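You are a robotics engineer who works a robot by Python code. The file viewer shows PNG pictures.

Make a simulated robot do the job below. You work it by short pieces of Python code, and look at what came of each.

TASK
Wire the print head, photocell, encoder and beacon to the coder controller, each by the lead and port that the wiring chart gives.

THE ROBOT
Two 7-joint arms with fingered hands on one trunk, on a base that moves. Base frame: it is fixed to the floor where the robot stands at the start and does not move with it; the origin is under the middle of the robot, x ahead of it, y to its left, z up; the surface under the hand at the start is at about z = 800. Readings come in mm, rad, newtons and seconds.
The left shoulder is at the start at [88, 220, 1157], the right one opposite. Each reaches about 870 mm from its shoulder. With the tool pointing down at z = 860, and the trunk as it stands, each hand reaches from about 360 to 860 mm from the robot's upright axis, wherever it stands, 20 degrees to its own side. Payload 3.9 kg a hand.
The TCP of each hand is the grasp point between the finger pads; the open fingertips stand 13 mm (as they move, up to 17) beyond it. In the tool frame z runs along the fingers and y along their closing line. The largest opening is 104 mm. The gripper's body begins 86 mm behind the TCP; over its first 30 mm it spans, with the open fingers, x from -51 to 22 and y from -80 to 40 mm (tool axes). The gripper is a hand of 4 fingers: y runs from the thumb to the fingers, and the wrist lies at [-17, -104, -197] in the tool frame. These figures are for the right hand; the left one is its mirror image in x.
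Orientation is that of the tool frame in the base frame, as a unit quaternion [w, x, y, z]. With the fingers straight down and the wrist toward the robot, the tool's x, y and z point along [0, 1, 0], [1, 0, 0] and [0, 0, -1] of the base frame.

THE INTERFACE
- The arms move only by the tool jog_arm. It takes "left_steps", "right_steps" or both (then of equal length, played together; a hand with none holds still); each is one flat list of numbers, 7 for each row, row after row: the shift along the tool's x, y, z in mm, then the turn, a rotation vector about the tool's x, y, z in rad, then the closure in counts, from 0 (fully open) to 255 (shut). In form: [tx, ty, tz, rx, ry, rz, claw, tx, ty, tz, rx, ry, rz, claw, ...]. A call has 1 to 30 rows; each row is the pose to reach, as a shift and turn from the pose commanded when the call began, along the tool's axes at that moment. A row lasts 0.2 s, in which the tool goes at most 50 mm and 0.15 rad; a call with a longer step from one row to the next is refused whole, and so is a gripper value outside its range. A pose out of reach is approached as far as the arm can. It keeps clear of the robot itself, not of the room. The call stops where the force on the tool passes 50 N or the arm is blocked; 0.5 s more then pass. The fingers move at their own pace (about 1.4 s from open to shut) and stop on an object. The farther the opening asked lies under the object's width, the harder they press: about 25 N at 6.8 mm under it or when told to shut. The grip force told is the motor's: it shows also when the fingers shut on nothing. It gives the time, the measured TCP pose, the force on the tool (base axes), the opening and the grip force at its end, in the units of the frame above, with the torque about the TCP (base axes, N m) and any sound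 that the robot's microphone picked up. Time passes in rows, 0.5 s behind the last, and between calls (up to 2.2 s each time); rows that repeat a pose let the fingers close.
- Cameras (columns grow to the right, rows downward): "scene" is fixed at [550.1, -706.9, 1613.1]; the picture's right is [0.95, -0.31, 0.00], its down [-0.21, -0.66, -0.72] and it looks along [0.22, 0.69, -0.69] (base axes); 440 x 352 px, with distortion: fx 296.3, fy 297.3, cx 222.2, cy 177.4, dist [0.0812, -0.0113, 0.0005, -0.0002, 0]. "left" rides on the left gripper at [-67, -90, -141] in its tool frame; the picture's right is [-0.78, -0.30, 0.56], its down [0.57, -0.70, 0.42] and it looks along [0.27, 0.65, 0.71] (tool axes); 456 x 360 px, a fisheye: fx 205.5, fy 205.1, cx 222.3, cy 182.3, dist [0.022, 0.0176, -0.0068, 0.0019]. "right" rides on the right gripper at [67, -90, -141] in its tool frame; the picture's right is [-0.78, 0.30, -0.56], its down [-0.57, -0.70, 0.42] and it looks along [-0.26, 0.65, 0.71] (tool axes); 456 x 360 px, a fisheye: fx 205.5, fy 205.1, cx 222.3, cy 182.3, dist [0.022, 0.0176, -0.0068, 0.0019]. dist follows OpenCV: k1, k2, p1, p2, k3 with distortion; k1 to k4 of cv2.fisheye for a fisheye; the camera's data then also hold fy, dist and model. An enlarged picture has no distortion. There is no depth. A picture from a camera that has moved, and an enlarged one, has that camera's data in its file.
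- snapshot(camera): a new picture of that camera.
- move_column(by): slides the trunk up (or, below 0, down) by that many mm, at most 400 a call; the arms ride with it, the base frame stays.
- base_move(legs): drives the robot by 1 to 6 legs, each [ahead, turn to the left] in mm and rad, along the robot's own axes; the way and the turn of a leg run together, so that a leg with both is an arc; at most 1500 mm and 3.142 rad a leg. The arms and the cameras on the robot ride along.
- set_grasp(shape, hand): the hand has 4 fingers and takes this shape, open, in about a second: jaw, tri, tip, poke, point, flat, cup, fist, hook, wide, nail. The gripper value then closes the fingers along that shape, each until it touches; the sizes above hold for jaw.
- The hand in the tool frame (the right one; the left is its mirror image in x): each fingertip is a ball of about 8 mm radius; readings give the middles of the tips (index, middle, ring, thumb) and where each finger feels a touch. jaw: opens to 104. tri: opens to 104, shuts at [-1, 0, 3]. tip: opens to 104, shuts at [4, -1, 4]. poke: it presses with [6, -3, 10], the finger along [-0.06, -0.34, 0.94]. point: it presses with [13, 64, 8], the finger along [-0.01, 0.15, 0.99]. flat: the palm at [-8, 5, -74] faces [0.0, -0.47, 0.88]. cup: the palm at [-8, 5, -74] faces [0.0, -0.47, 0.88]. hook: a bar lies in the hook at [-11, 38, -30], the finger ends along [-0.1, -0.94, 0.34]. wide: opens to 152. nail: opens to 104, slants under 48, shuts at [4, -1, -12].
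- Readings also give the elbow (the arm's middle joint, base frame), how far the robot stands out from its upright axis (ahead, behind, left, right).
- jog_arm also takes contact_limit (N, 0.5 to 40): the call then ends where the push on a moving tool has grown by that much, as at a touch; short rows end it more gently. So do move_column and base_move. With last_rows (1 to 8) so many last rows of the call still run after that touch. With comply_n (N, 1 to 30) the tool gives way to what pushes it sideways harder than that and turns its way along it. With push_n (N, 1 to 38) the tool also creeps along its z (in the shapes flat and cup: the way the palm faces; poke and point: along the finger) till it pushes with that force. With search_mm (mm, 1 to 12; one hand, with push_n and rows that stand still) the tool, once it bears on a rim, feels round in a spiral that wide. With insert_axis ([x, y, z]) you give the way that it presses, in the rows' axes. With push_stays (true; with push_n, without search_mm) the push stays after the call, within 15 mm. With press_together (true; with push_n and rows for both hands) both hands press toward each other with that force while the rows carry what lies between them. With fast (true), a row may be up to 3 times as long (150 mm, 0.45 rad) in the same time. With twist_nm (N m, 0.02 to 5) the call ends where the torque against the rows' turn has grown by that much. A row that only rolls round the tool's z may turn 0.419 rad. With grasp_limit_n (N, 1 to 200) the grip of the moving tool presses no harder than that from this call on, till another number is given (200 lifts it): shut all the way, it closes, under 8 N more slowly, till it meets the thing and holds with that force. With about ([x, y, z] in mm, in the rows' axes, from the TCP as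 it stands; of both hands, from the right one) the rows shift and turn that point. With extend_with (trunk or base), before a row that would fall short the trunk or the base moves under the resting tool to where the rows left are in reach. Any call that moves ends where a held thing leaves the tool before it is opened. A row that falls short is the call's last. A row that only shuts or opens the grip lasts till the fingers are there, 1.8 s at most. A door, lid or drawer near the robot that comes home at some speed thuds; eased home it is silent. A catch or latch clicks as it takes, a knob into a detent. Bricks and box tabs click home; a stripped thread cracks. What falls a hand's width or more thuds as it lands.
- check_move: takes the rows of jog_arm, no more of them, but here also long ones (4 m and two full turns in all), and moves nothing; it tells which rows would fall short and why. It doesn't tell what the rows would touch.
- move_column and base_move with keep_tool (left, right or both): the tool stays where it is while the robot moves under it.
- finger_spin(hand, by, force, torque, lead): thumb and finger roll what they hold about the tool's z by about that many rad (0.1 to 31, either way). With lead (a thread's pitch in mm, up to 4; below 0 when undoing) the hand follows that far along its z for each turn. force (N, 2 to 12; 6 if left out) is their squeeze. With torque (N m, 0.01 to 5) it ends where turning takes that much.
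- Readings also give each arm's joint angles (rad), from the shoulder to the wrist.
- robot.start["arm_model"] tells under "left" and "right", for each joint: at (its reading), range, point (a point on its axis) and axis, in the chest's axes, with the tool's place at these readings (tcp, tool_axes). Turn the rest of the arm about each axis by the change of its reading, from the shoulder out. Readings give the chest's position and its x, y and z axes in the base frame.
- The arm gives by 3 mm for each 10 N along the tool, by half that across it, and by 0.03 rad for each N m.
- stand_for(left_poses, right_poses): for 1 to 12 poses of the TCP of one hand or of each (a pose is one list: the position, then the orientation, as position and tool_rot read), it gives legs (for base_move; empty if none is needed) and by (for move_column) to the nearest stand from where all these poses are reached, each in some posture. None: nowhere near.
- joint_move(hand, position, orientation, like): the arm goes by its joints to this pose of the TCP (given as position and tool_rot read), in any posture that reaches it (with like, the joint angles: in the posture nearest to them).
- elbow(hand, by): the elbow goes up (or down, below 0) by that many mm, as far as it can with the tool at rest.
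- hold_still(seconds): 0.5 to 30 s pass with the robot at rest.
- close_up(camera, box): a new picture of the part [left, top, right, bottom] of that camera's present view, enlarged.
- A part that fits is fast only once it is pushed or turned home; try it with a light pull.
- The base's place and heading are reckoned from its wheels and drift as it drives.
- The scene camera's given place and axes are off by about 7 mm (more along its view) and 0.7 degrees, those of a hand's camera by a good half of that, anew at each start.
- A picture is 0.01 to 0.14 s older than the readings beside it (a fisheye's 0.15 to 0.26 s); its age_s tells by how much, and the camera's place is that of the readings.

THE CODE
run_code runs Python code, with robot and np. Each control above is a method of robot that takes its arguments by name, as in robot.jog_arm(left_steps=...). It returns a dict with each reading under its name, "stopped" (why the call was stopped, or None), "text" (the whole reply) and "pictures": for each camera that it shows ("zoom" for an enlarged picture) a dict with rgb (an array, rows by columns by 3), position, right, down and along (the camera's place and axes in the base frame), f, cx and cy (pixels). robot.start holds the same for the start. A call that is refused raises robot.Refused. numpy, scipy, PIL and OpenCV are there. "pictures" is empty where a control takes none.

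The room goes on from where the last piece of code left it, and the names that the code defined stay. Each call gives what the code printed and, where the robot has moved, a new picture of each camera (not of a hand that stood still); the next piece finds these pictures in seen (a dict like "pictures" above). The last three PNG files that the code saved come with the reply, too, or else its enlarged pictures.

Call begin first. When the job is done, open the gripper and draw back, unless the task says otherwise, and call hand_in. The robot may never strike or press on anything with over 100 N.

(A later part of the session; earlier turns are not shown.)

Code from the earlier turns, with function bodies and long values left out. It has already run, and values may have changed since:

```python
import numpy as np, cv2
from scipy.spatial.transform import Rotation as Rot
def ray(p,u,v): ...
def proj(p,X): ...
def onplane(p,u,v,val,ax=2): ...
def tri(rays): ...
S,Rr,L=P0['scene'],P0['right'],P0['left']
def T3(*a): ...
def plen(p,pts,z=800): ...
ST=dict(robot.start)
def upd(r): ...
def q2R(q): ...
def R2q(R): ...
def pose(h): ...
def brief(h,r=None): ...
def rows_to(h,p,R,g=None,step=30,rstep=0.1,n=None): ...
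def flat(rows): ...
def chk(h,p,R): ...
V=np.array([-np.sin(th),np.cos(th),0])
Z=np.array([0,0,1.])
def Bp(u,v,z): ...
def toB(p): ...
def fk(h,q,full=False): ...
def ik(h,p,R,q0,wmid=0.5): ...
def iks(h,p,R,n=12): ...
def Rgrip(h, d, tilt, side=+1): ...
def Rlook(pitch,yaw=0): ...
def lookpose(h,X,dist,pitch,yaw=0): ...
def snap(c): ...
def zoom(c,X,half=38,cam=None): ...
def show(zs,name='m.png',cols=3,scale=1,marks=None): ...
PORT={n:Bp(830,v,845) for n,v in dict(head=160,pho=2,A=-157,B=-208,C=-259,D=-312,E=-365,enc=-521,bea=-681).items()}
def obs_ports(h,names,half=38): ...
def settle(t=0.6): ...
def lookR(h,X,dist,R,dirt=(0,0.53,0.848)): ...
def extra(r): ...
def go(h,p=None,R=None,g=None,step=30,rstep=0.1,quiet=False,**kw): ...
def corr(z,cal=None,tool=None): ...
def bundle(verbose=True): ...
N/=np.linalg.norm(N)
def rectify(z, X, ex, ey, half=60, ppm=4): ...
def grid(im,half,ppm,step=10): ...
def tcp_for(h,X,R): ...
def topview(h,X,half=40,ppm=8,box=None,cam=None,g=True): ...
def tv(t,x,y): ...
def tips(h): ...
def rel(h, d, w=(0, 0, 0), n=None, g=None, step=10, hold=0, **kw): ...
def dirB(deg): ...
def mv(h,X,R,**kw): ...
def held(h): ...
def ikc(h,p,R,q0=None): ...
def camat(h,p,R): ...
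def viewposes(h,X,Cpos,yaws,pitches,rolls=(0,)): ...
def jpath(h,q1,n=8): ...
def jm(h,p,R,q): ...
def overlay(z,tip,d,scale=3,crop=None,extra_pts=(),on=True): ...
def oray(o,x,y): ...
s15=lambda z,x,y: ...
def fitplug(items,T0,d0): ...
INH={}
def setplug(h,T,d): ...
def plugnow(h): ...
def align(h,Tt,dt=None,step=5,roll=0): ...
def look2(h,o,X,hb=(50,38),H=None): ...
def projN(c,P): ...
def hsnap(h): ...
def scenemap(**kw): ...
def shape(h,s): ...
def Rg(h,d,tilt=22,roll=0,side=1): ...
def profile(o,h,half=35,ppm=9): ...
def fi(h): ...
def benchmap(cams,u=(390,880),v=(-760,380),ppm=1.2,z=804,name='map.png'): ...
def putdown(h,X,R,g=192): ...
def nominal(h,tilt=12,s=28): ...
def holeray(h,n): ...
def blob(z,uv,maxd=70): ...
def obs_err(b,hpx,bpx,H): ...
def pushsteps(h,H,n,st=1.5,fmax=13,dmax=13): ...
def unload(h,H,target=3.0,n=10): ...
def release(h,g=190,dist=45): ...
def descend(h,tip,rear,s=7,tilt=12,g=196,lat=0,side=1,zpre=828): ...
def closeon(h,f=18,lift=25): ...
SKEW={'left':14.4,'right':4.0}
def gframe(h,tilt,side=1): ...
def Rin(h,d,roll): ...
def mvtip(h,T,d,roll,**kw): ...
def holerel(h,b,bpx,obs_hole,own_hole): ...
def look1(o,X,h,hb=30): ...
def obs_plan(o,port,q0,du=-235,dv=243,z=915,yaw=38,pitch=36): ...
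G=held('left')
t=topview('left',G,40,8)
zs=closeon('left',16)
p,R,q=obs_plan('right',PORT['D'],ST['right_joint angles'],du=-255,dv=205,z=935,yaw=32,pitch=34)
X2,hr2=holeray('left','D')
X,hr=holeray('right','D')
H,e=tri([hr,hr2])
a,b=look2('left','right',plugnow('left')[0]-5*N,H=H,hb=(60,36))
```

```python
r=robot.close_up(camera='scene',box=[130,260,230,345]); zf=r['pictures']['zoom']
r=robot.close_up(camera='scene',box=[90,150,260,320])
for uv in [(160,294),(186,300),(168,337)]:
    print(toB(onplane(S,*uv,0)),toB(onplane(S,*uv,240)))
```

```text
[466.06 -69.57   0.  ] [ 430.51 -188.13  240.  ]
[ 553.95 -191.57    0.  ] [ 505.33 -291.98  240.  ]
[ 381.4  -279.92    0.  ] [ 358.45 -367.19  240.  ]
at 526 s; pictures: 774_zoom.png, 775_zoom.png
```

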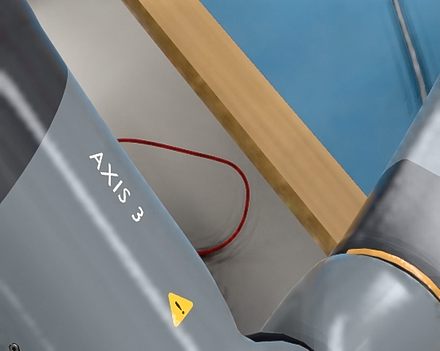

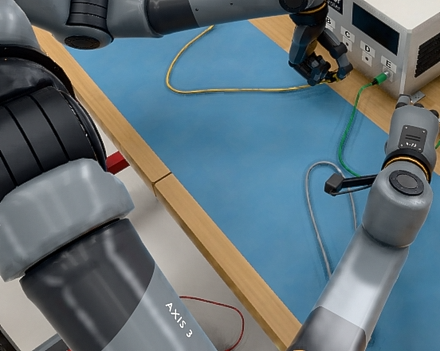

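```python
it=[(a,'p',2.5,423,276),(a,'e','col',270,200),(a,'e','col',300,386),(a,'e','body',205,219),(a,'e','body',10,252),(a,'e','body',235,391),(a,'e','body',200,394),(a,'e','pin',370,248),(a,'e','pin',380,313),
    (b,'p',2.5,398,283),(b,'e','body',50,290),(b,'e','body',220,325),(b,'e','col',290,346),(b,'e','body',60,107),(b,'e','body',100,117),(b,'p',38,22,190)]
T,d=fitplug(it,*plugnow('left')); setplug('left',T,d); print(INH['left'])
def clearance(h):
    Tt,dt=INH[h]; face=(Tt-10*dt)@dt; f=np.array(ST[h+'_fingertips']); th=f[3]; sx=1 if h=='right' else -1
    pts={'ip':th+np.array([sx*9.5,-32,-5]),'mcp':th+np.array([sx*11,-47,-31])}
    return {k:round(float(face-v@dt),1) for k,v in pts.items()}
print(clearance('left'))
H=holerel('left',b,(398,283),hr,hr2)
r=align('left',H-9*N,step=10)
a,b=look2('left','right',H-12*N,H=H,hb=(60,36))
```

```text
tip [ 796.77 -313.4   851.47] yaw -2.7 pitch 4.6 res [-0.1  -0.15  0.08  0.25 -0.   -0.05 -0.11  0.07 -0.06  0.05  0.05  0.13 -0.05  0.01  0.28  0.02  0.11  0.12  0.22 -0.05  0.07  0.16  0.33 -0.02
  0.01]
(array([-30.06, -13.65,  -4.59]), array([-0.92, -0.36,  0.16]))
{'ip': 1.9, 'mcp': -0.6}
e 1.49 hole [ 835.19 -311.53  849.  ]
left B [ 794.96 -317.87  841.3 ] F [-0.22  0.75  0.  ] gap 5.1 grip 16.0  
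 tip-target [0.36 0.21 0.43] dir [-0.    0.08  0.35] q [ 0.78  0.02 -0.55  1.18  0.67 -1.69  2.72]
at 528 s; pictures: scene, left, m.png
```

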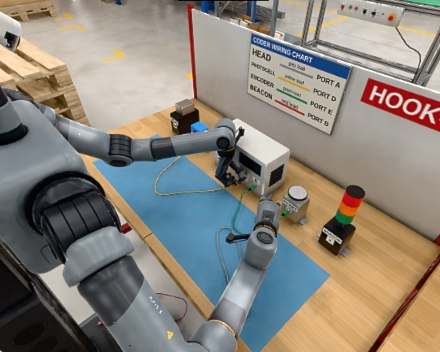

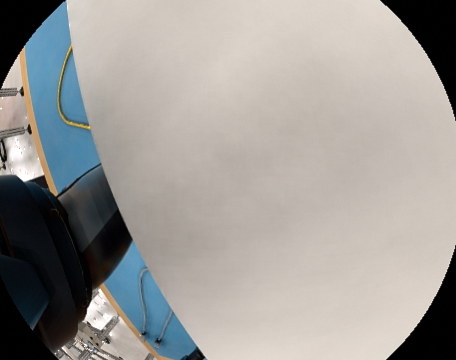

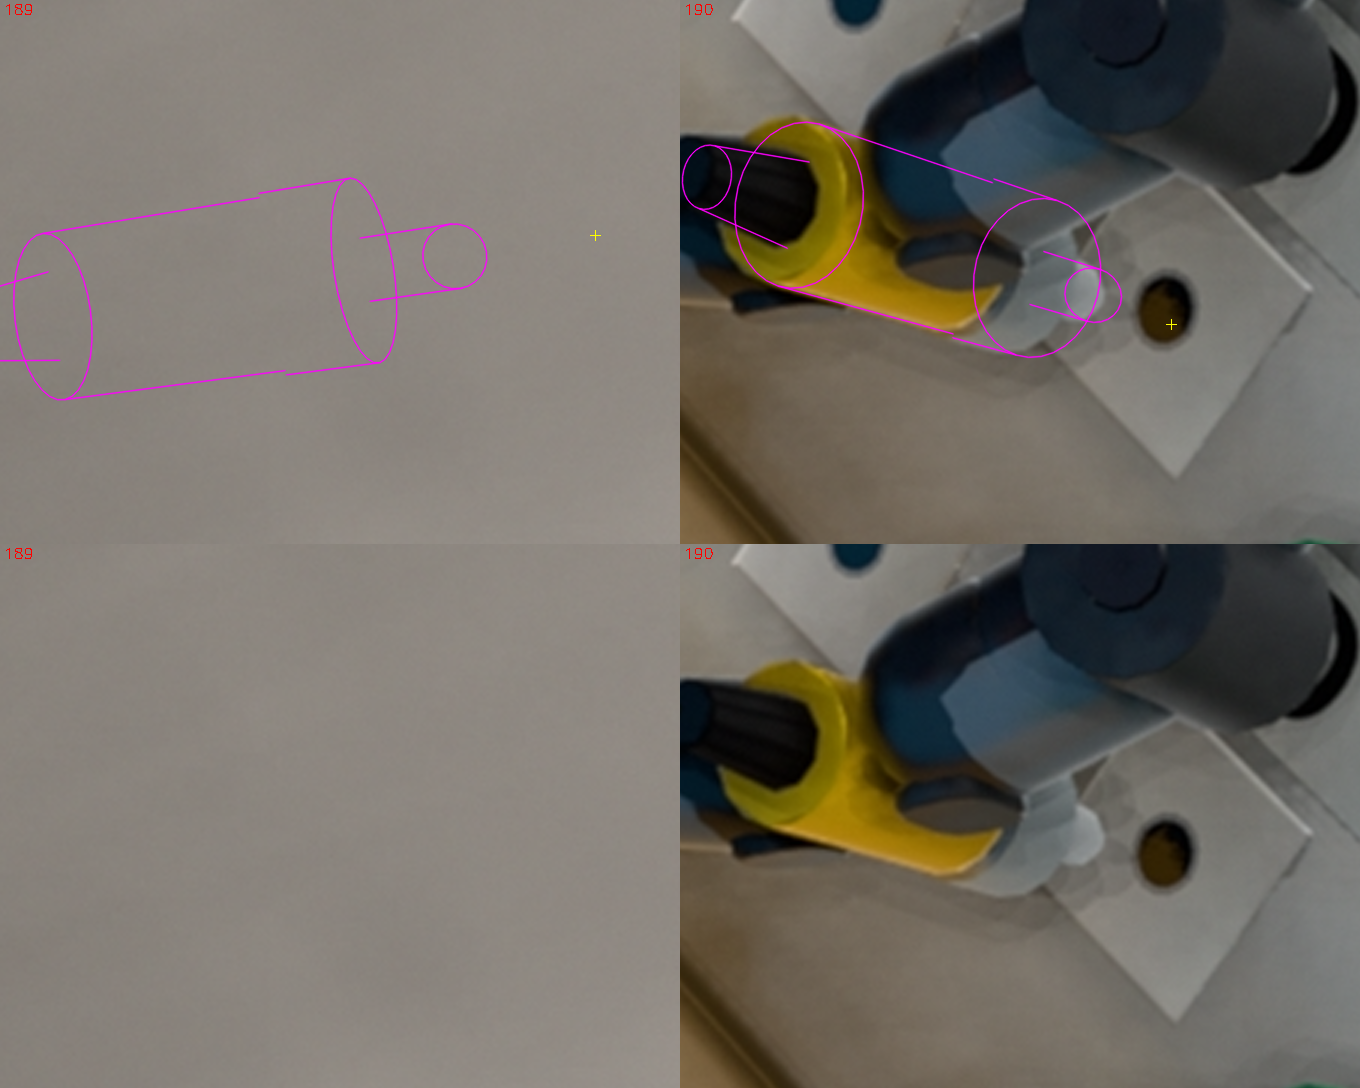

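```python
e=obs_err(b,(486,309),(396,291),H)
r=rel('left',-e-0.2*V+3*N,step=3,hold=2); settle(); print(toB(plugnow('left')[0]-H))
r=rel('left',N*11,step=0.6,contact_limit=2); settle(0.5); print('tip-H',toB(plugnow('left')[0]-H),toB(ST['left_mean force']))
b=look1('right',H-5*N,'left')
```

```text
offset -0.95 along [-0.    0.4   0.92]  ball centre 12.2 mm before the hole if in line
left B [ 798.2  -317.41  841.6 ] F [-0.32  0.03 -0.2 ] gap 5.1 grip 15.9  
[-5.48  0.42  0.63]
left B [ 806.8 -317.4  840.9] F [-0.34  1.23 -0.1 ] gap 5.0 grip 15.4 stopped in row 18 (left hand): the force on the tool changed by as much as was asked; the commanded pose now lies on the row's line, as far along as the tool got ["stopped in row 18 (left hand): the force on the tool changed by as much as was asked; the commanded pose now lies on the row's line, as far along as the tool got"]
tip-H [3.28 0.38 0.09] [-0.58  0.7   0.04]
at 534 s; pictures: scene, left, m.png
```

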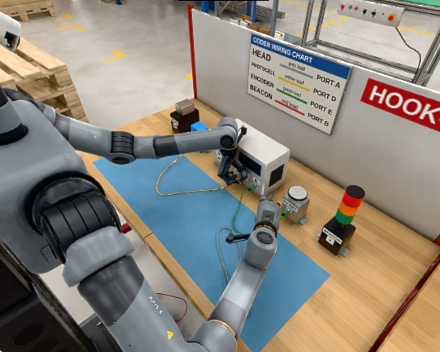

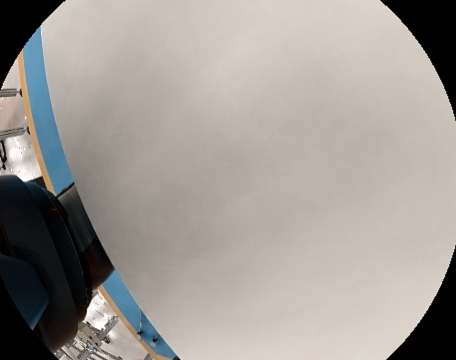

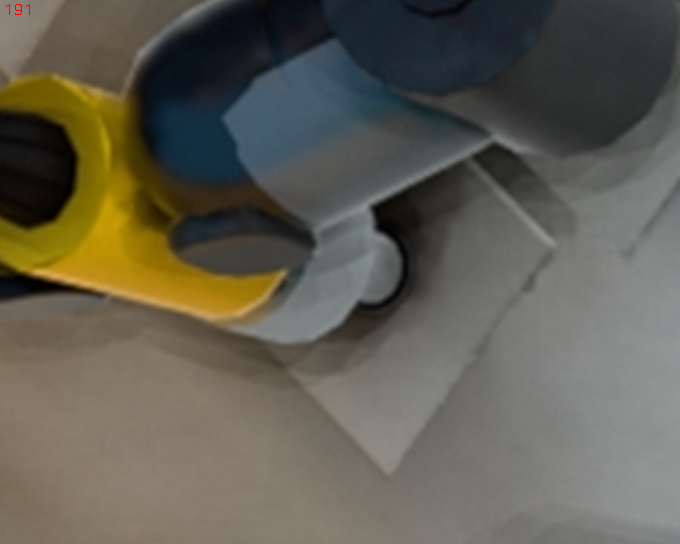

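```python
pushsteps('left',H,3,fmax=6)
def pivot(h,w):
    p,R=pose(h); c=held(h); Q=Rot.from_rotvec(w); dp=c+Q.apply(p-c)-p
    Tb,db=plugnow(h); r=rel(h,dp,w=w,n=3,hold=3); print(toB(ST[h+'_mean force']))
    p1,R1=pose(h); INH[h]=(R1.T@(Tb-p1),R1.T@db)
pivot('left',-V*np.radians(4)); print(clearance('left'))
r=rel('left',[0,0,0],n=1,g=255,hold=2,grasp_limit_n=24)
pushsteps('left',H,10,fmax=17,dmax=14)
fi('left'); b=look1('right',H-5*N+8*Z,'left',40)
```

```text
tip-H [3.92 0.53 0.43] F [-3.09  0.46 -0.58] gap 5.0 grip 15.9  
tip-H [ 3.38  1.3  -0.07] F [-4.08  0.54 -0.43] gap 5.0 grip 15.8  
tip-H [ 5.22  0.57 -1.69] F [-5.14  0.43 -0.37] gap 4.8 grip 15.9  
left B [ 811.1  -316.52  840.6 ] F [-4.14  1.01 -1.6 ] gap 4.8 grip 16.0  
[-3.86  1.01 -2.06]
{'ip': 2.4, 'mcp': 1.7}
left B [ 811.57 -316.18  840.3 ] F [-3.06  2.51 -3.8 ] gap 3.8 grip 24.2  
tip-H [ 4.98  0.83 -2.92] F [-5.71  2.1  -2.41] gap 3.9 grip 24.4  
tip-H [ 5.32  0.55 -3.37] F [-7.42  2.62 -2.29] gap 3.9 grip 23.5  
tip-H [ 7.16  1.29 -3.57] F [-10.37   2.84  -2.52] gap 3.5 grip 24.2  
tip-H [ 7.56  1.65 -3.43] F [-11.97   3.15  -3.28] gap 3.4 grip 24.3  
tip-H [ 7.87  0.86 -2.33] F [-14.13   3.48  -3.26] gap 3.6 grip 24.2  
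tip-H [ 8.45  0.98 -2.64] F [-16.3    2.85  -3.18] gap 3.4 grip 23.7  
tip-H [ 8.75  1.18 -3.44] F [-18.05   3.7   -3.31] gap 3.5 grip 23.6  
   tips [-7.4, 7.6, -11.0] [5.0, -11.0, -15.7] touch [[-5.8, 4.7, -11.5], None, None, [3.2, -6.5, -11.6]]
at 547 s; pictures: scene, left, m.png
```

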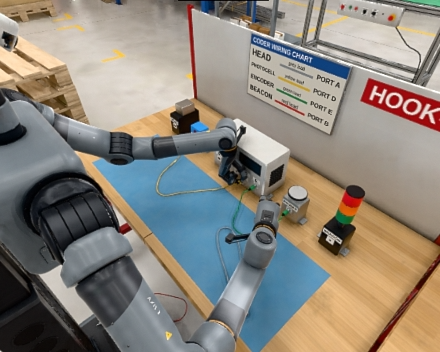

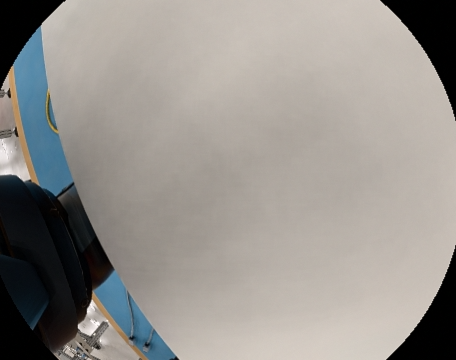

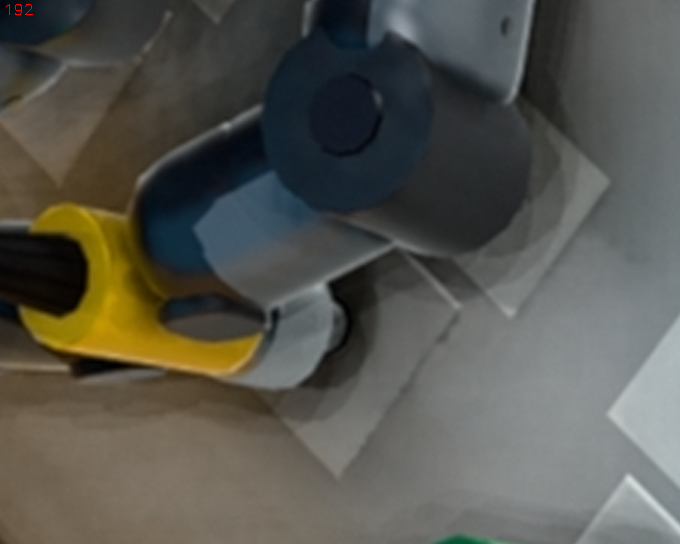

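```python
r=rel('left',-N*5,n=4,hold=3); print(toB(ST['left_mean force']))
r=rel('left',-1.6*V+2.0*Z,n=2,hold=3); print(toB(ST['left_mean force'])); fi('left')
z=zoom('right',H-15*N,36); b=overlay(z,H+5*N,N,3,crop=H-12*N); b2=overlay(z,H+5*N,N,3,crop=H-12*N,on=False); show([b,b2])
```

```text
left B [ 813.25 -315.81  839.8 ] F [-8.57  3.35 -2.5 ] gap 3.3 grip 24.2  
[-8.76  2.84 -3.15]
left B [ 813.05 -316.27  840.3 ] F [-9.11  3.36 -4.2 ] gap 3.3 grip 23.6  
[-8.74  4.03 -4.66]
   tips [-7.4, 7.6, -11.0] [4.4, -11.0, -14.1] touch [[-6.0, 3.7, -11.3], None, None, [2.4, -6.9, -12.0]]
at 549 s; pictures: scene, m.png
```

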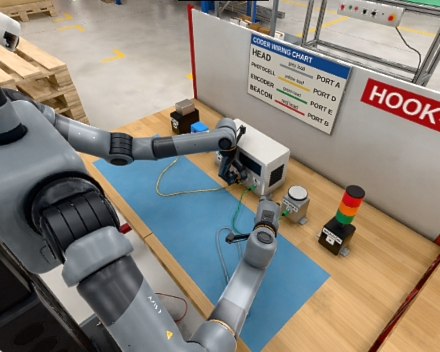

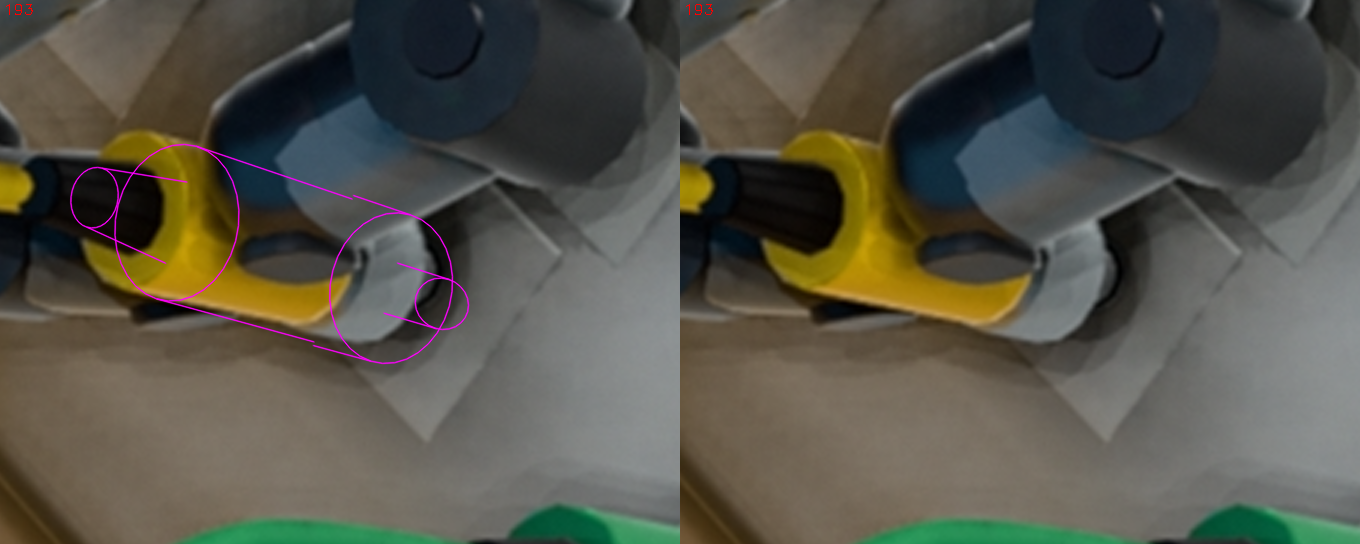

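```python
def FM(h,H):
    F=np.array(ST[h+'_mean force']); M=np.array(ST[h+'_wrist_torque']); Mh=M+np.cross((pose(h)[0]-H)/1000,F)
    print('   F',toB(F),'M at hole',toB(Mh)*1000,'grip',ST[h+'_grip_force'],'gap',ST[h+'_finger_gap']); return toB(F)
FM('left',H)
r=rel('left',2.2*V-2.6*Z-2.5*N,n=3,hold=4); FM('left',H)
r=rel('left',[0,0,0],n=1,g=255,hold=5,grasp_limit_n=7); F=FM('left',H); fi('left')
z=zoom('right',H-15*N,36); b=overlay(z,H+5*N,N,3,crop=H-12*N); b2=overlay(z,H+5*N,N,3,crop=H-12*N,on=False); show([b,b2])
```

```text
F [-8.74  4.03 -4.66] M at hole [ 20.37 -11.34  29.41] grip 23.6 gap 3.3
left B [ 813.28 -315.5   839.5 ] F [-4.48  2.25 -2.2 ] gap 3.4 grip 23.6  
   F [-4.31  1.38 -1.85] M at hole [ 5.98 17.44 52.75] grip 23.6 gap 3.4
left B [ 812.62 -315.76  840.8 ] F [-6.5   0.83  0.  ] gap 3.7 grip 7.5  
   F [-5.44  1.62 -1.42] M at hole [ 6.19  7.31 30.35] grip 7.5 gap 3.7
   tips [-7.4, 7.6, -11.0] [2.9, -14.7, -13.1] touch [[-6.6, 3.4, -10.5], None, None, [0.3, -8.0, -11.5]]
at 552 s; pictures: scene, m.png
```

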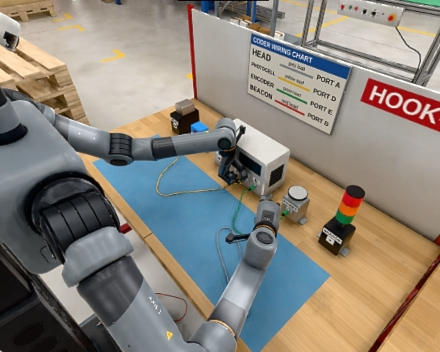

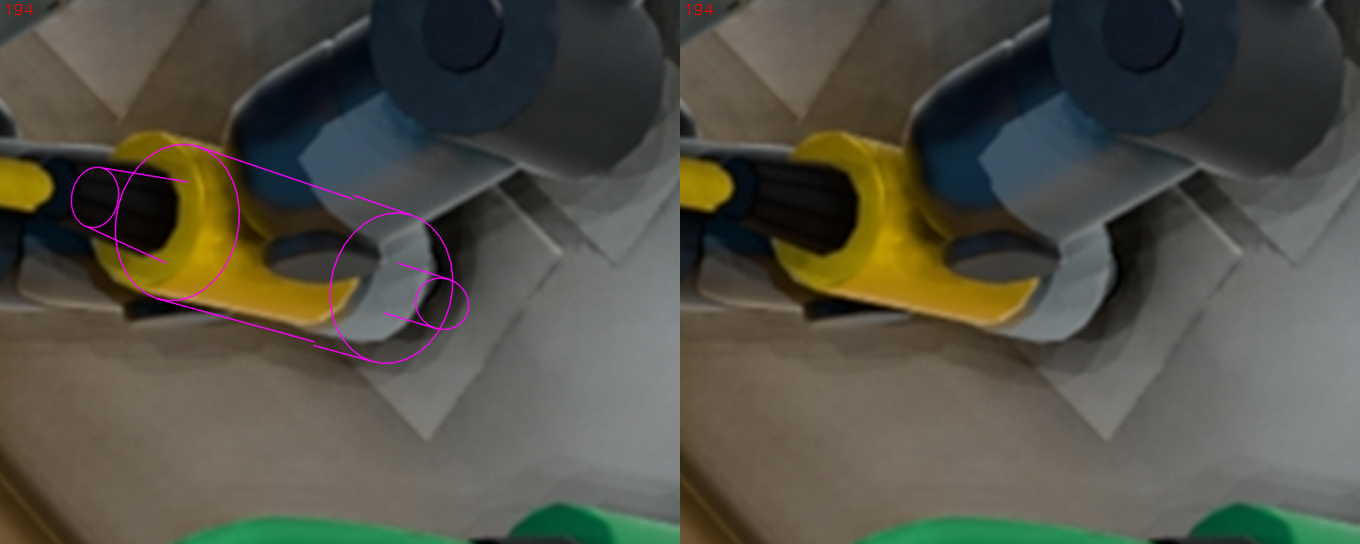

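```python
r=rel('left',[0,0,0],n=1,g=255,hold=2,grasp_limit_n=12)
r=rel('left',-N*25,step=2); fi('left')
r=rel('left',-N*45,step=10)
R=Rg('left',dirB(-30),12); r=mv('left',Bp(715,-270,832),R,step=10,rstep=0.07)
z1=zoom('left',held('left'),45)
r=rel('left',-Z*14,step=5); r=rel('left',-Z*12,step=0.8,contact_limit=2.5)
r=rel('left',[0,0,0],n=1,g=203,hold=2); settle(1)
G=held('left'); G[2]=807
t=topview('left',G,40,8); show([t,t['z'],z1]); print(toB(held('left')),[toB(x) for x in tips('left')])
```

```text
left B [ 812.62 -315.76  840.8 ] F [-6.53  1.27 -0.7 ] gap 3.3 grip 12.5  
left B [ 790.21 -317.79  841.9 ] F [-0.17 -0.14 -0.1 ] gap 2.7 grip 11.4  
   tips [-8.6, 5.9, -11.0] [1.7, -13.7, -12.5] touch [[-6.3, 3.1, -9.7], None, None, [0.8, -9.1, -11.3]]
left B [ 744.01 -317.69  841.3 ] F [0.79 0.32 0.  ] gap 2.7 grip 12.4  
left B [ 715.52 -268.16  819.  ] err 1.2 0.004 F [-0.68  0.18  0.1 ] gap 2.7 grip 12.4 q [ 0.75  0.23 -1.26  1.53  0.18 -1.91  2.44] elb [ 466.  -24. 1011.]  
left B [ 714.33 -266.12  804.  ] F [-0.08 -0.18  0.  ] gap 2.7 grip 11.8  
left B [ 715.38 -267.99  798.7 ] F [-0.05  0.13  1.  ] gap 3.3 grip 11.9 stopped in row 11 (left hand): the force on the tool changed by as much as was asked; the commanded pose now lies on the row's line, as far along as the tool got ["stopped in row 11 (left hand): the force on the tool changed by as much as was asked; the commanded pose now lies on the row's line, as far along as the tool got"]
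left B [ 714.85 -266.67  797.7 ] F [-0.29  0.34 -1.  ] gap 23.2 grip 0.0  
[ 715.48 -268.71  810.96] [array([ 727.93, -255.25,  811.6 ]), array([ 704.66, -283.86,  809.96])]
at 567 s; pictures: scene, left, m.png
```

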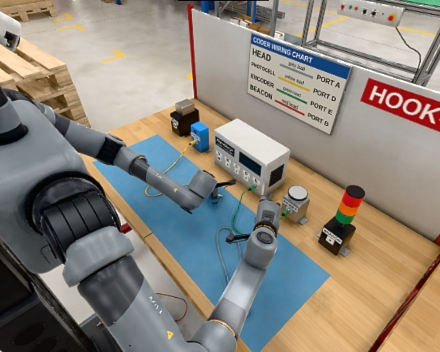

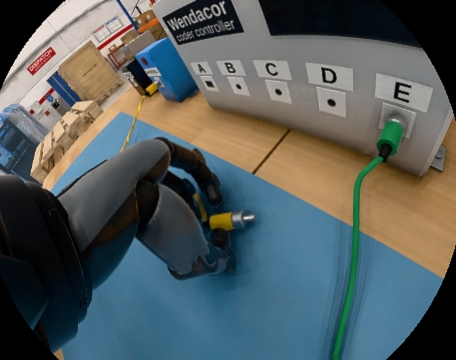

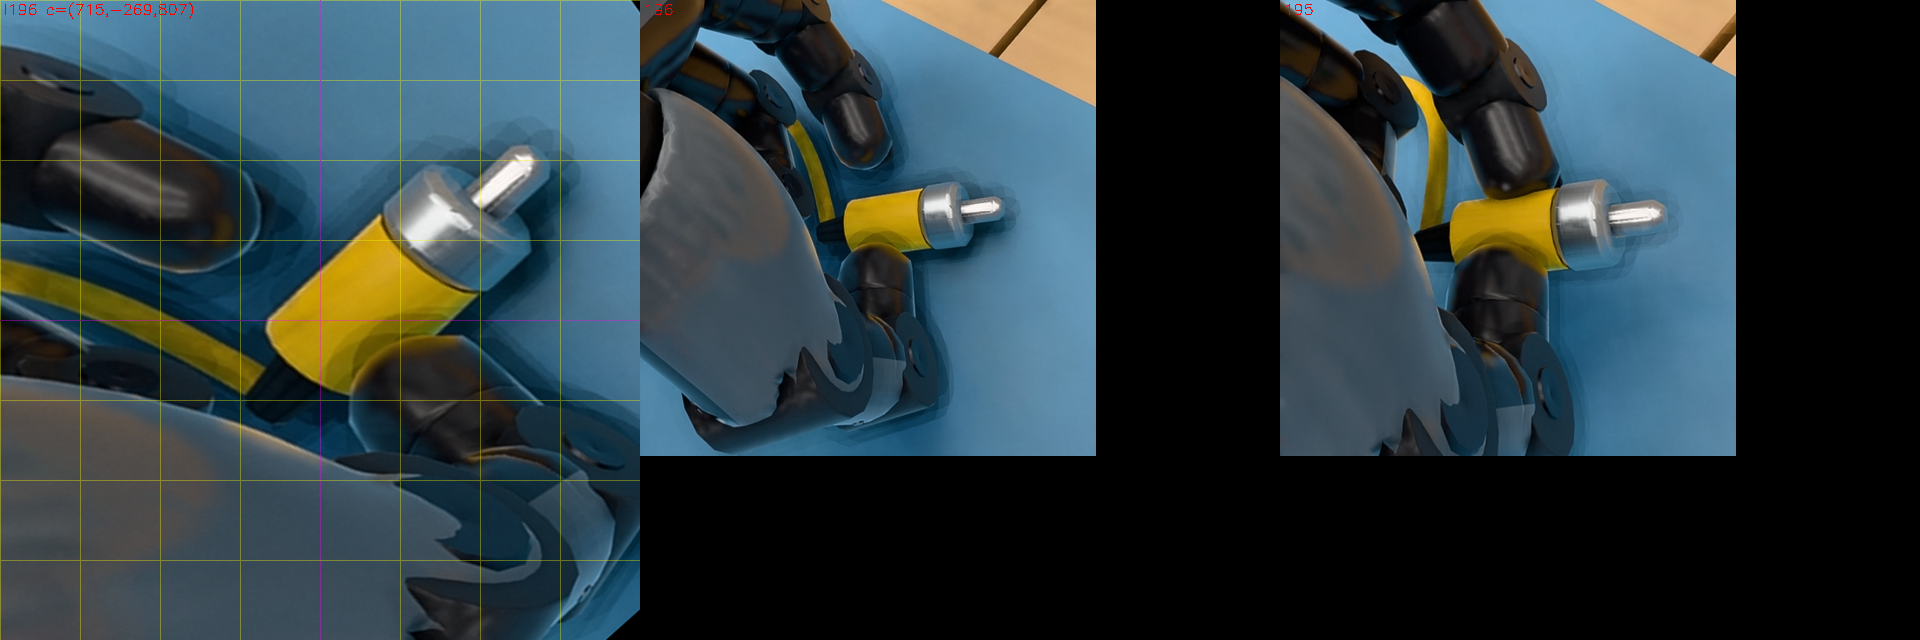

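```python
tip=tv(t,536,149); rear=tv(t,312,360); d=(tip-rear)/np.linalg.norm(tip-rear); G=rear+8.0*d; G[2]=810.5
SKEW['left']=-4
r=mv('left',G,Rg('left',d,14),step=3,rstep=0.04); settle(1)
r=rel('left',-Z*5,step=0.6,contact_limit=2); settle()
G[2]=807; t=topview('left',G,40,8); show([t,t['z']]); print(toB(held('left')),[toB(x) for x in tips('left')])
```

```text
left B [ 716.47 -271.28  796.9 ] err 0.5 0.007 F [-0.84  0.58 -0.8 ] gap 22.9 grip 0.0 q [ 0.75  0.41 -1.39  1.67  0.09 -1.6   2.24] elb [ 467.   28. 1021.]  
left B [ 716.95 -272.69  796.1 ] F [0.72 0.67 0.7 ] gap 22.0 grip 0.1 stopped in row 5 (left hand): the force on the tool changed by as much as was asked; the commanded pose now lies on the row's line, as far along as the tool got ["stopped in row 5 (left hand): the force on the tool changed by as much as was asked; the commanded pose now lies on the row's line, as far along as the tool got"]
[ 715.97 -274.8   809.74] [array([ 732.76, -267.54,  811.12]), array([ 699.98, -282.97,  807.64])]
at 573 s; pictures: scene, left, m.png
```

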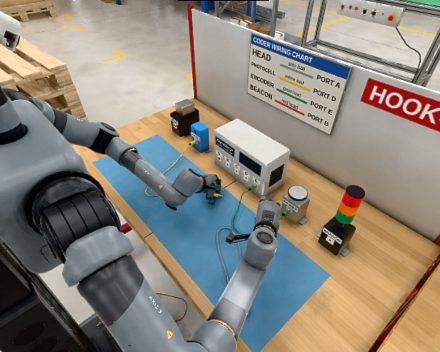

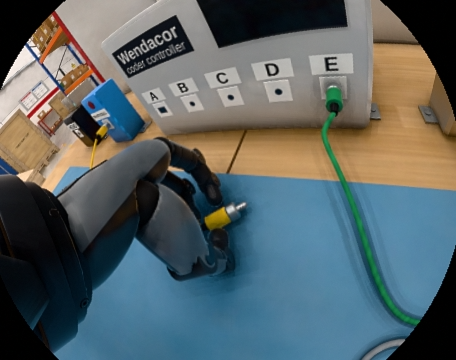

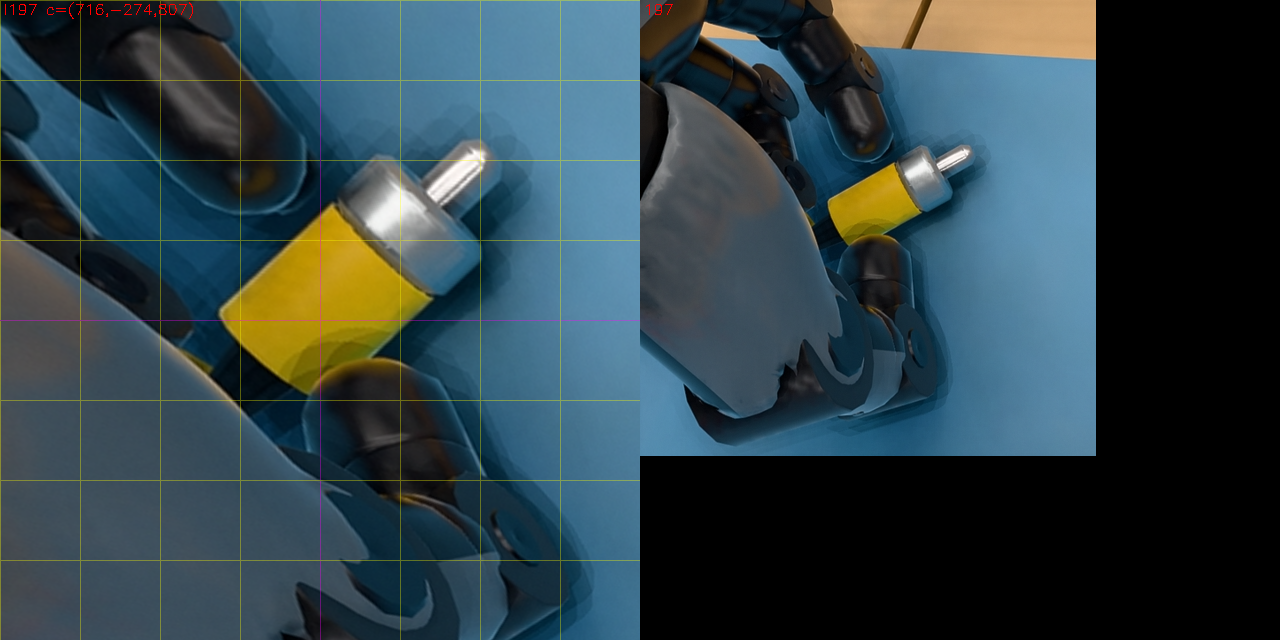

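```python
c=held('left'); w=d*np.radians(-4.5); p,R=pose('left'); dp=c+Rot.from_rotvec(w).apply(p-c)-p
r=rel('left',dp-d*0.6,w=w,n=2,hold=2); r=rel('left',-Z*5,step=0.6,contact_limit=2.5); settle(); print([toB(x) for x in tips('left')],toB(ST['left_mean force']))
zs=closeon('left',15); show(zs,scale=1.5)
```

```text
left B [ 715.97 -271.94  796.1 ] F [0.62 0.17 0.3 ] gap 22.2 grip 0.0  
left B [ 716.37 -272.01  794.4 ] F [0.71 0.89 2.8 ] gap 21.6 grip 0.1 stopped in row 6 (left hand): the force on the tool changed by as much as was asked; the commanded pose now lies on the row's line, as far along as the tool got ["stopped in row 6 (left hand): the force on the tool changed by as much as was asked; the commanded pose now lies on the row's line, as far along as the tool got"]
[array([ 733.13, -266.15,  807.7 ]), array([ 700.19, -281.6 ,  806.88])] [-0.08  0.85  1.84]
left B [ 716.13 -271.57  794.  ] F [0.22 0.01 3.  ] gap 8.6 grip 5.5  
   tips [-8.0, 10.2, -12.0] [-0.2, -14.8, -14.9] touch [[-7.6, 5.4, -12.3], None, None, [0.4, -7.0, -10.9]]
left B [ 715.85 -271.45  795.1 ] F [ 1.22 -0.96  2.6 ] gap 8.7 grip 10.3  
left B [ 714.8  -271.11  820.  ] F [-0.33  1.01 -0.3 ] gap 7.9 grip 9.6  
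left B [ 714.81 -271.34  820.  ] F [-0.12 -0.28  0.6 ] gap 6.4 grip 15.5  
   tips [-7.8, 7.7, -11.6] [1.9, -14.8, -12.8] touch [[-6.2, 4.4, -11.4], None, None, [-0.1, -8.2, -12.7]]
at 582 s; pictures: scene, left, m.png
```

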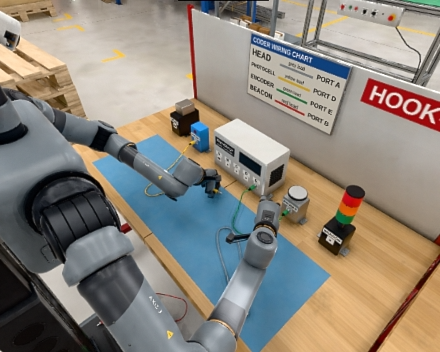

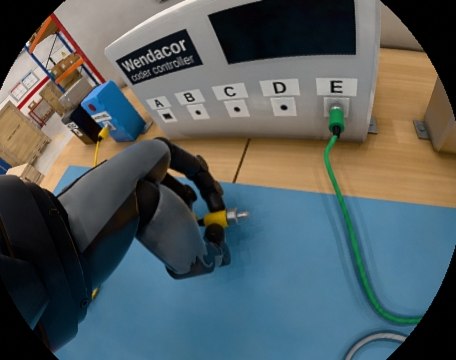

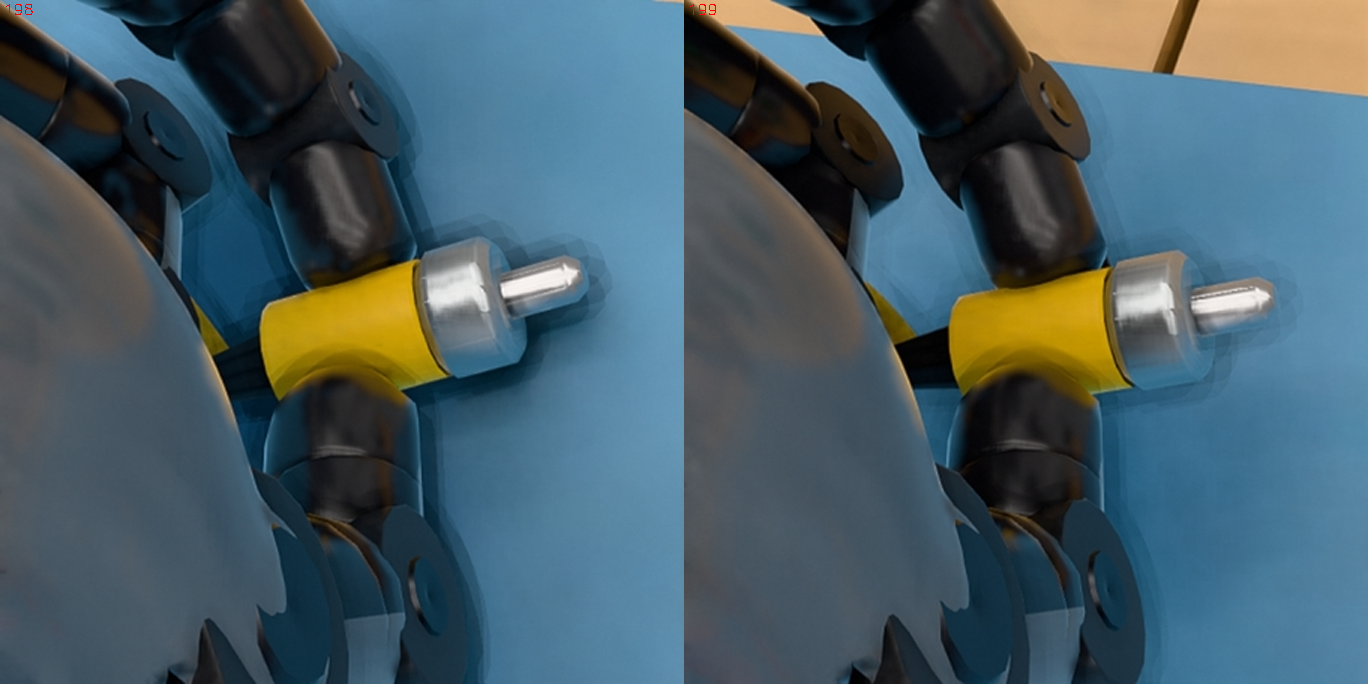

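```python
r=rel('left',-Z*16,step=5); r=rel('left',-Z*12,step=0.8,contact_limit=2.5)
r=rel('left',[0,0,0],n=1,g=207,hold=2); settle(1)
G=held('left'); G[2]=807
t=topview('left',G,40,8); show([t,t['z']]); print(toB(held('left')),[toB(x) for x in tips('left')])
```

```text
left B [ 715.38 -270.27  803.8 ] F [-0.67 -0.04  0.1 ] gap 6.1 grip 15.6  
left B [ 716.06 -271.22  795.6 ] F [-0.38 -0.38  1.  ] gap 6.9 grip 14.9 stopped in row 14 (left hand): the force on the tool changed by as much as was asked; the commanded pose now lies on the row's line, as far along as the tool got ["stopped in row 14 (left hand): the force on the tool changed by as much as was asked; the commanded pose now lies on the row's line, as far along as the tool got"]
left B [ 716.2  -271.39  795.3 ] F [-0.01  0.22  0.  ] gap 22.2 grip 0.0  
[ 716.23 -272.71  809.06] [array([ 733.12, -265.15,  809.69]), array([ 699.04, -281.16,  808.56])]
at 589 s; pictures: scene, left, m.png
```

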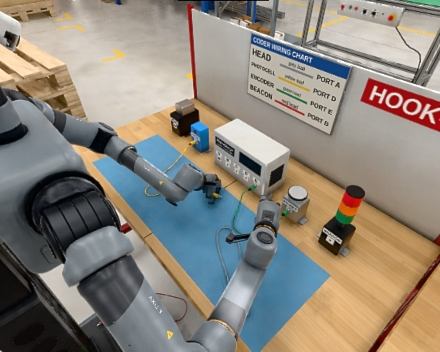

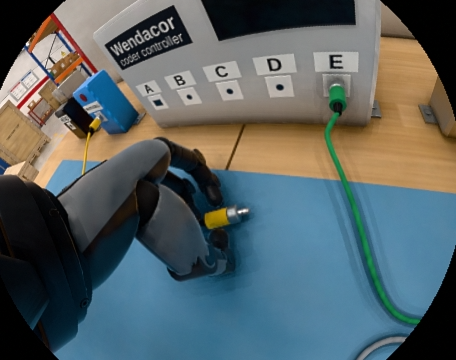

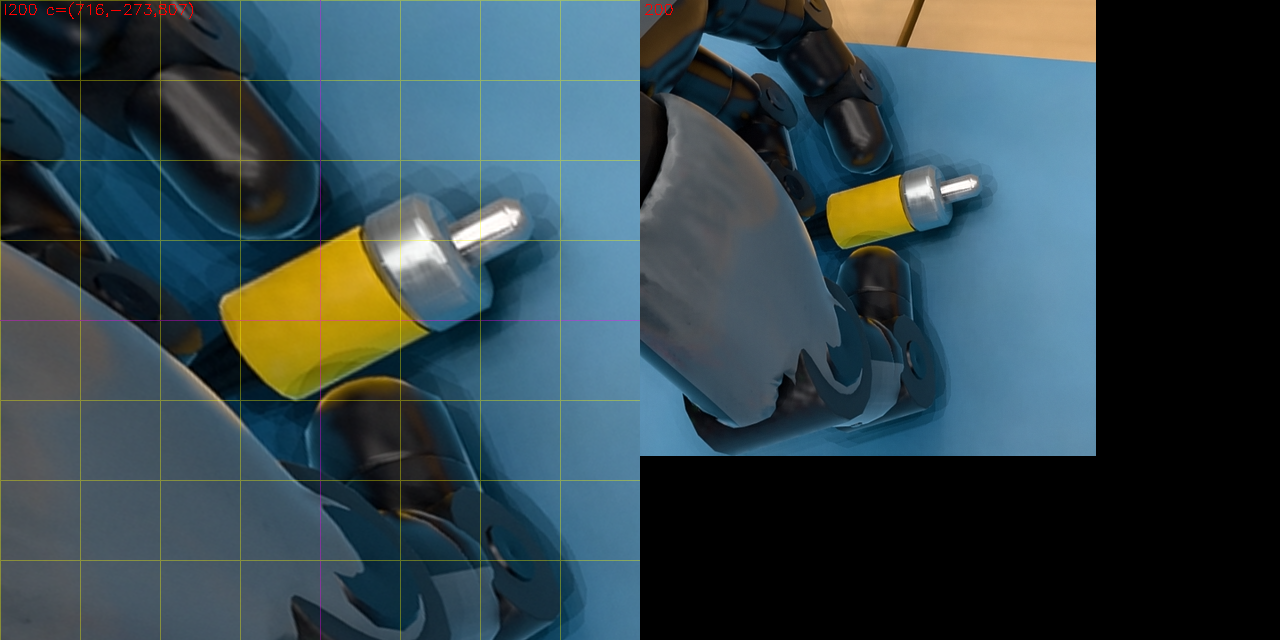

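```python
d=dirB(-61); c=held('left'); w=np.cross(d,Z)*np.radians(4); p,R=pose('left'); dp=c+Rot.from_rotvec(w).apply(p-c)-p
r=rel('left',dp-d*3.0+Z*1.5,w=w,n=3,hold=2); r=rel('left',-Z*6,step=0.6,contact_limit=2.5); settle(); print([toB(x) for x in tips('left')],toB(ST['left_mean force']))
G=held('left'); G[2]=807; t=topview('left',G,40,8); show([t,t['z']]); print(pose('left')[1].T@d)
```

```text
left B [ 714.85 -268.2   797.9 ] F [-0.55  0.24  0.2 ] gap 21.6 grip 0.0  
left B [ 713.89 -269.42  795.2 ] F [ 0.11 -0.26  0.3 ] gap 20.9 grip 0.0 stopped in row 7 (left hand): the force on the tool changed by as much as was asked; the commanded pose now lies on the row's line, as far along as the tool got ["stopped in row 7 (left hand): the force on the tool changed by as much as was asked; the commanded pose now lies on the row's line, as far along as the tool got"]
[array([ 730.31, -262.11,  809.67]), array([ 698.5 , -277.73,  808.41])] [0.13 0.36 0.69]
[-0.93 -0.19  0.31]
at 593 s; pictures: scene, left, m.png
```

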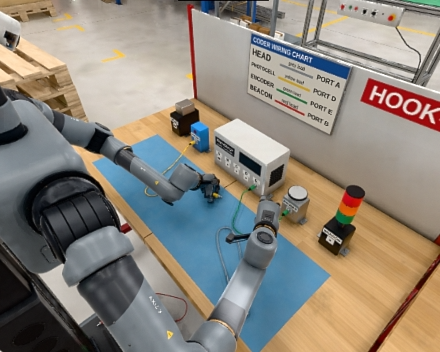

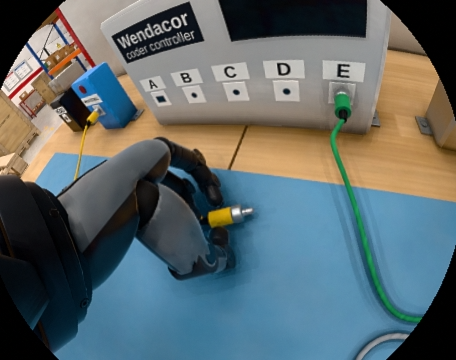

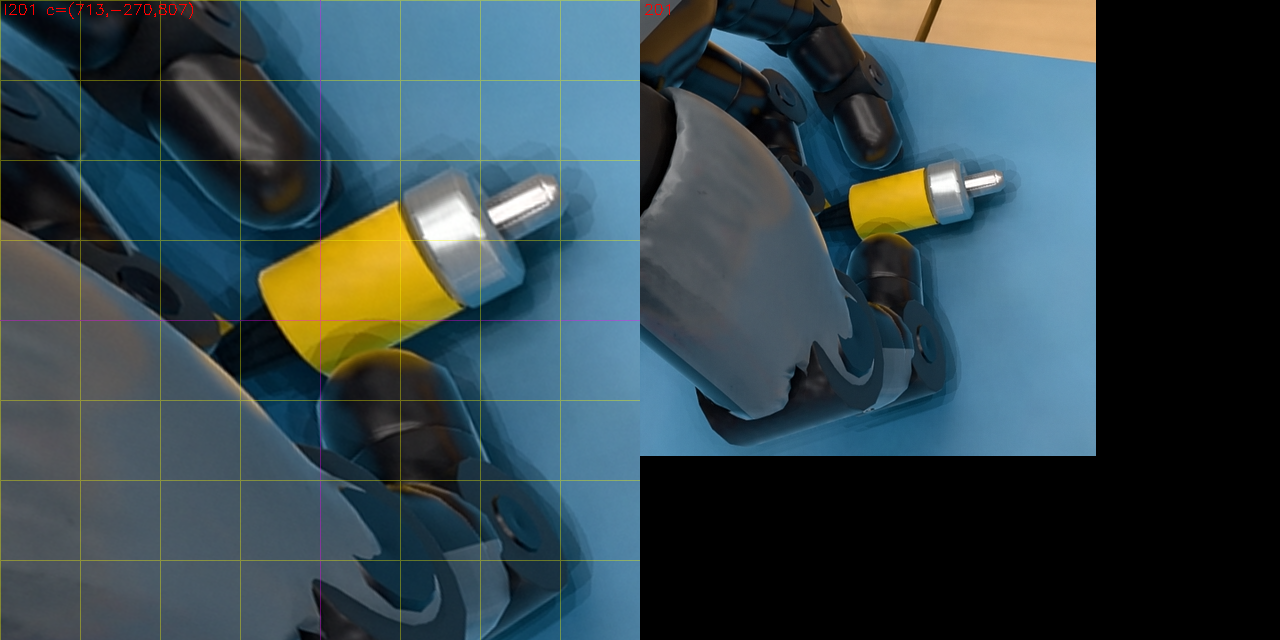

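```python
r=rel('left',-Z*1.0,n=1,hold=3); print(toB(ST['left_mean force']))
zs=closeon('left',15); show(zs,'g.png',scale=1.2)
dt=np.array([-0.90,-0.30,0.30]); dt/=np.linalg.norm(dt); INH['left']=(np.array([-3.5,-3.2,-12.0])+32.5*dt,dt)
r=rel('left',Z*20,step=10)
r=mvtip('left',H-45*N,N,-45,step=10,rstep=0.07); settle(1); fi('left')
a,b=look2('left','right',plugnow('left')[0]-8*N,H=H,hb=(60,36))
```

```text
left B [ 714.26 -269.58  795.1 ] F [ 0.59 -0.14  1.7 ] gap 21.0 grip 0.0  
[0.16 0.01 2.04]
left B [ 715.65 -269.63  795.7 ] F [0.21 0.24 2.1 ] gap 10.1 grip 3.2  
   tips [-8.4, 9.3, -12.6] [-0.6, -15.1, -13.9] touch [[-6.1, 3.4, -12.5], None, None, [0.3, -8.8, -11.0]]
left B [ 715.08 -269.71  795.7 ] F [-0.59  0.14  2.7 ] gap 9.5 grip 9.7  
left B [ 715.82 -269.48  819.5 ] F [-0.21 -0.24  0.  ] gap 7.7 grip 4.4  
left B [ 715.78 -269.58  819.5 ] F [-0.13 -0.05 -0.3 ] gap 7.6 grip 7.0  
   tips [-8.0, 9.8, -12.5] [-0.3, -14.9, -12.9] touch [[-5.6, 3.8, -11.9], None, None, [-2.0, -9.1, -10.8]]
left B [ 714.29 -269.26  839.4 ] F [-0.55 -0.53 -0.1 ] gap 7.6 grip 6.6  
left B [ 759.57 -320.98  838.4 ] err 2.6 0.006 F [ 0.08 -0.58 -0.3 ] gap 7.2 grip 6.5 q [ 0.58  0.08 -0.66  1.5   0.54 -1.65  2.88] elb [434. -48. 980.]  
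   tips [-8.0, 9.8, -12.5] [-0.3, -14.9, -12.9] touch [[-6.0, 3.9, -11.4], None, None, [-1.6, -8.7, -10.6]]
at 606 s; pictures: scene, left, g.png, m.png
```

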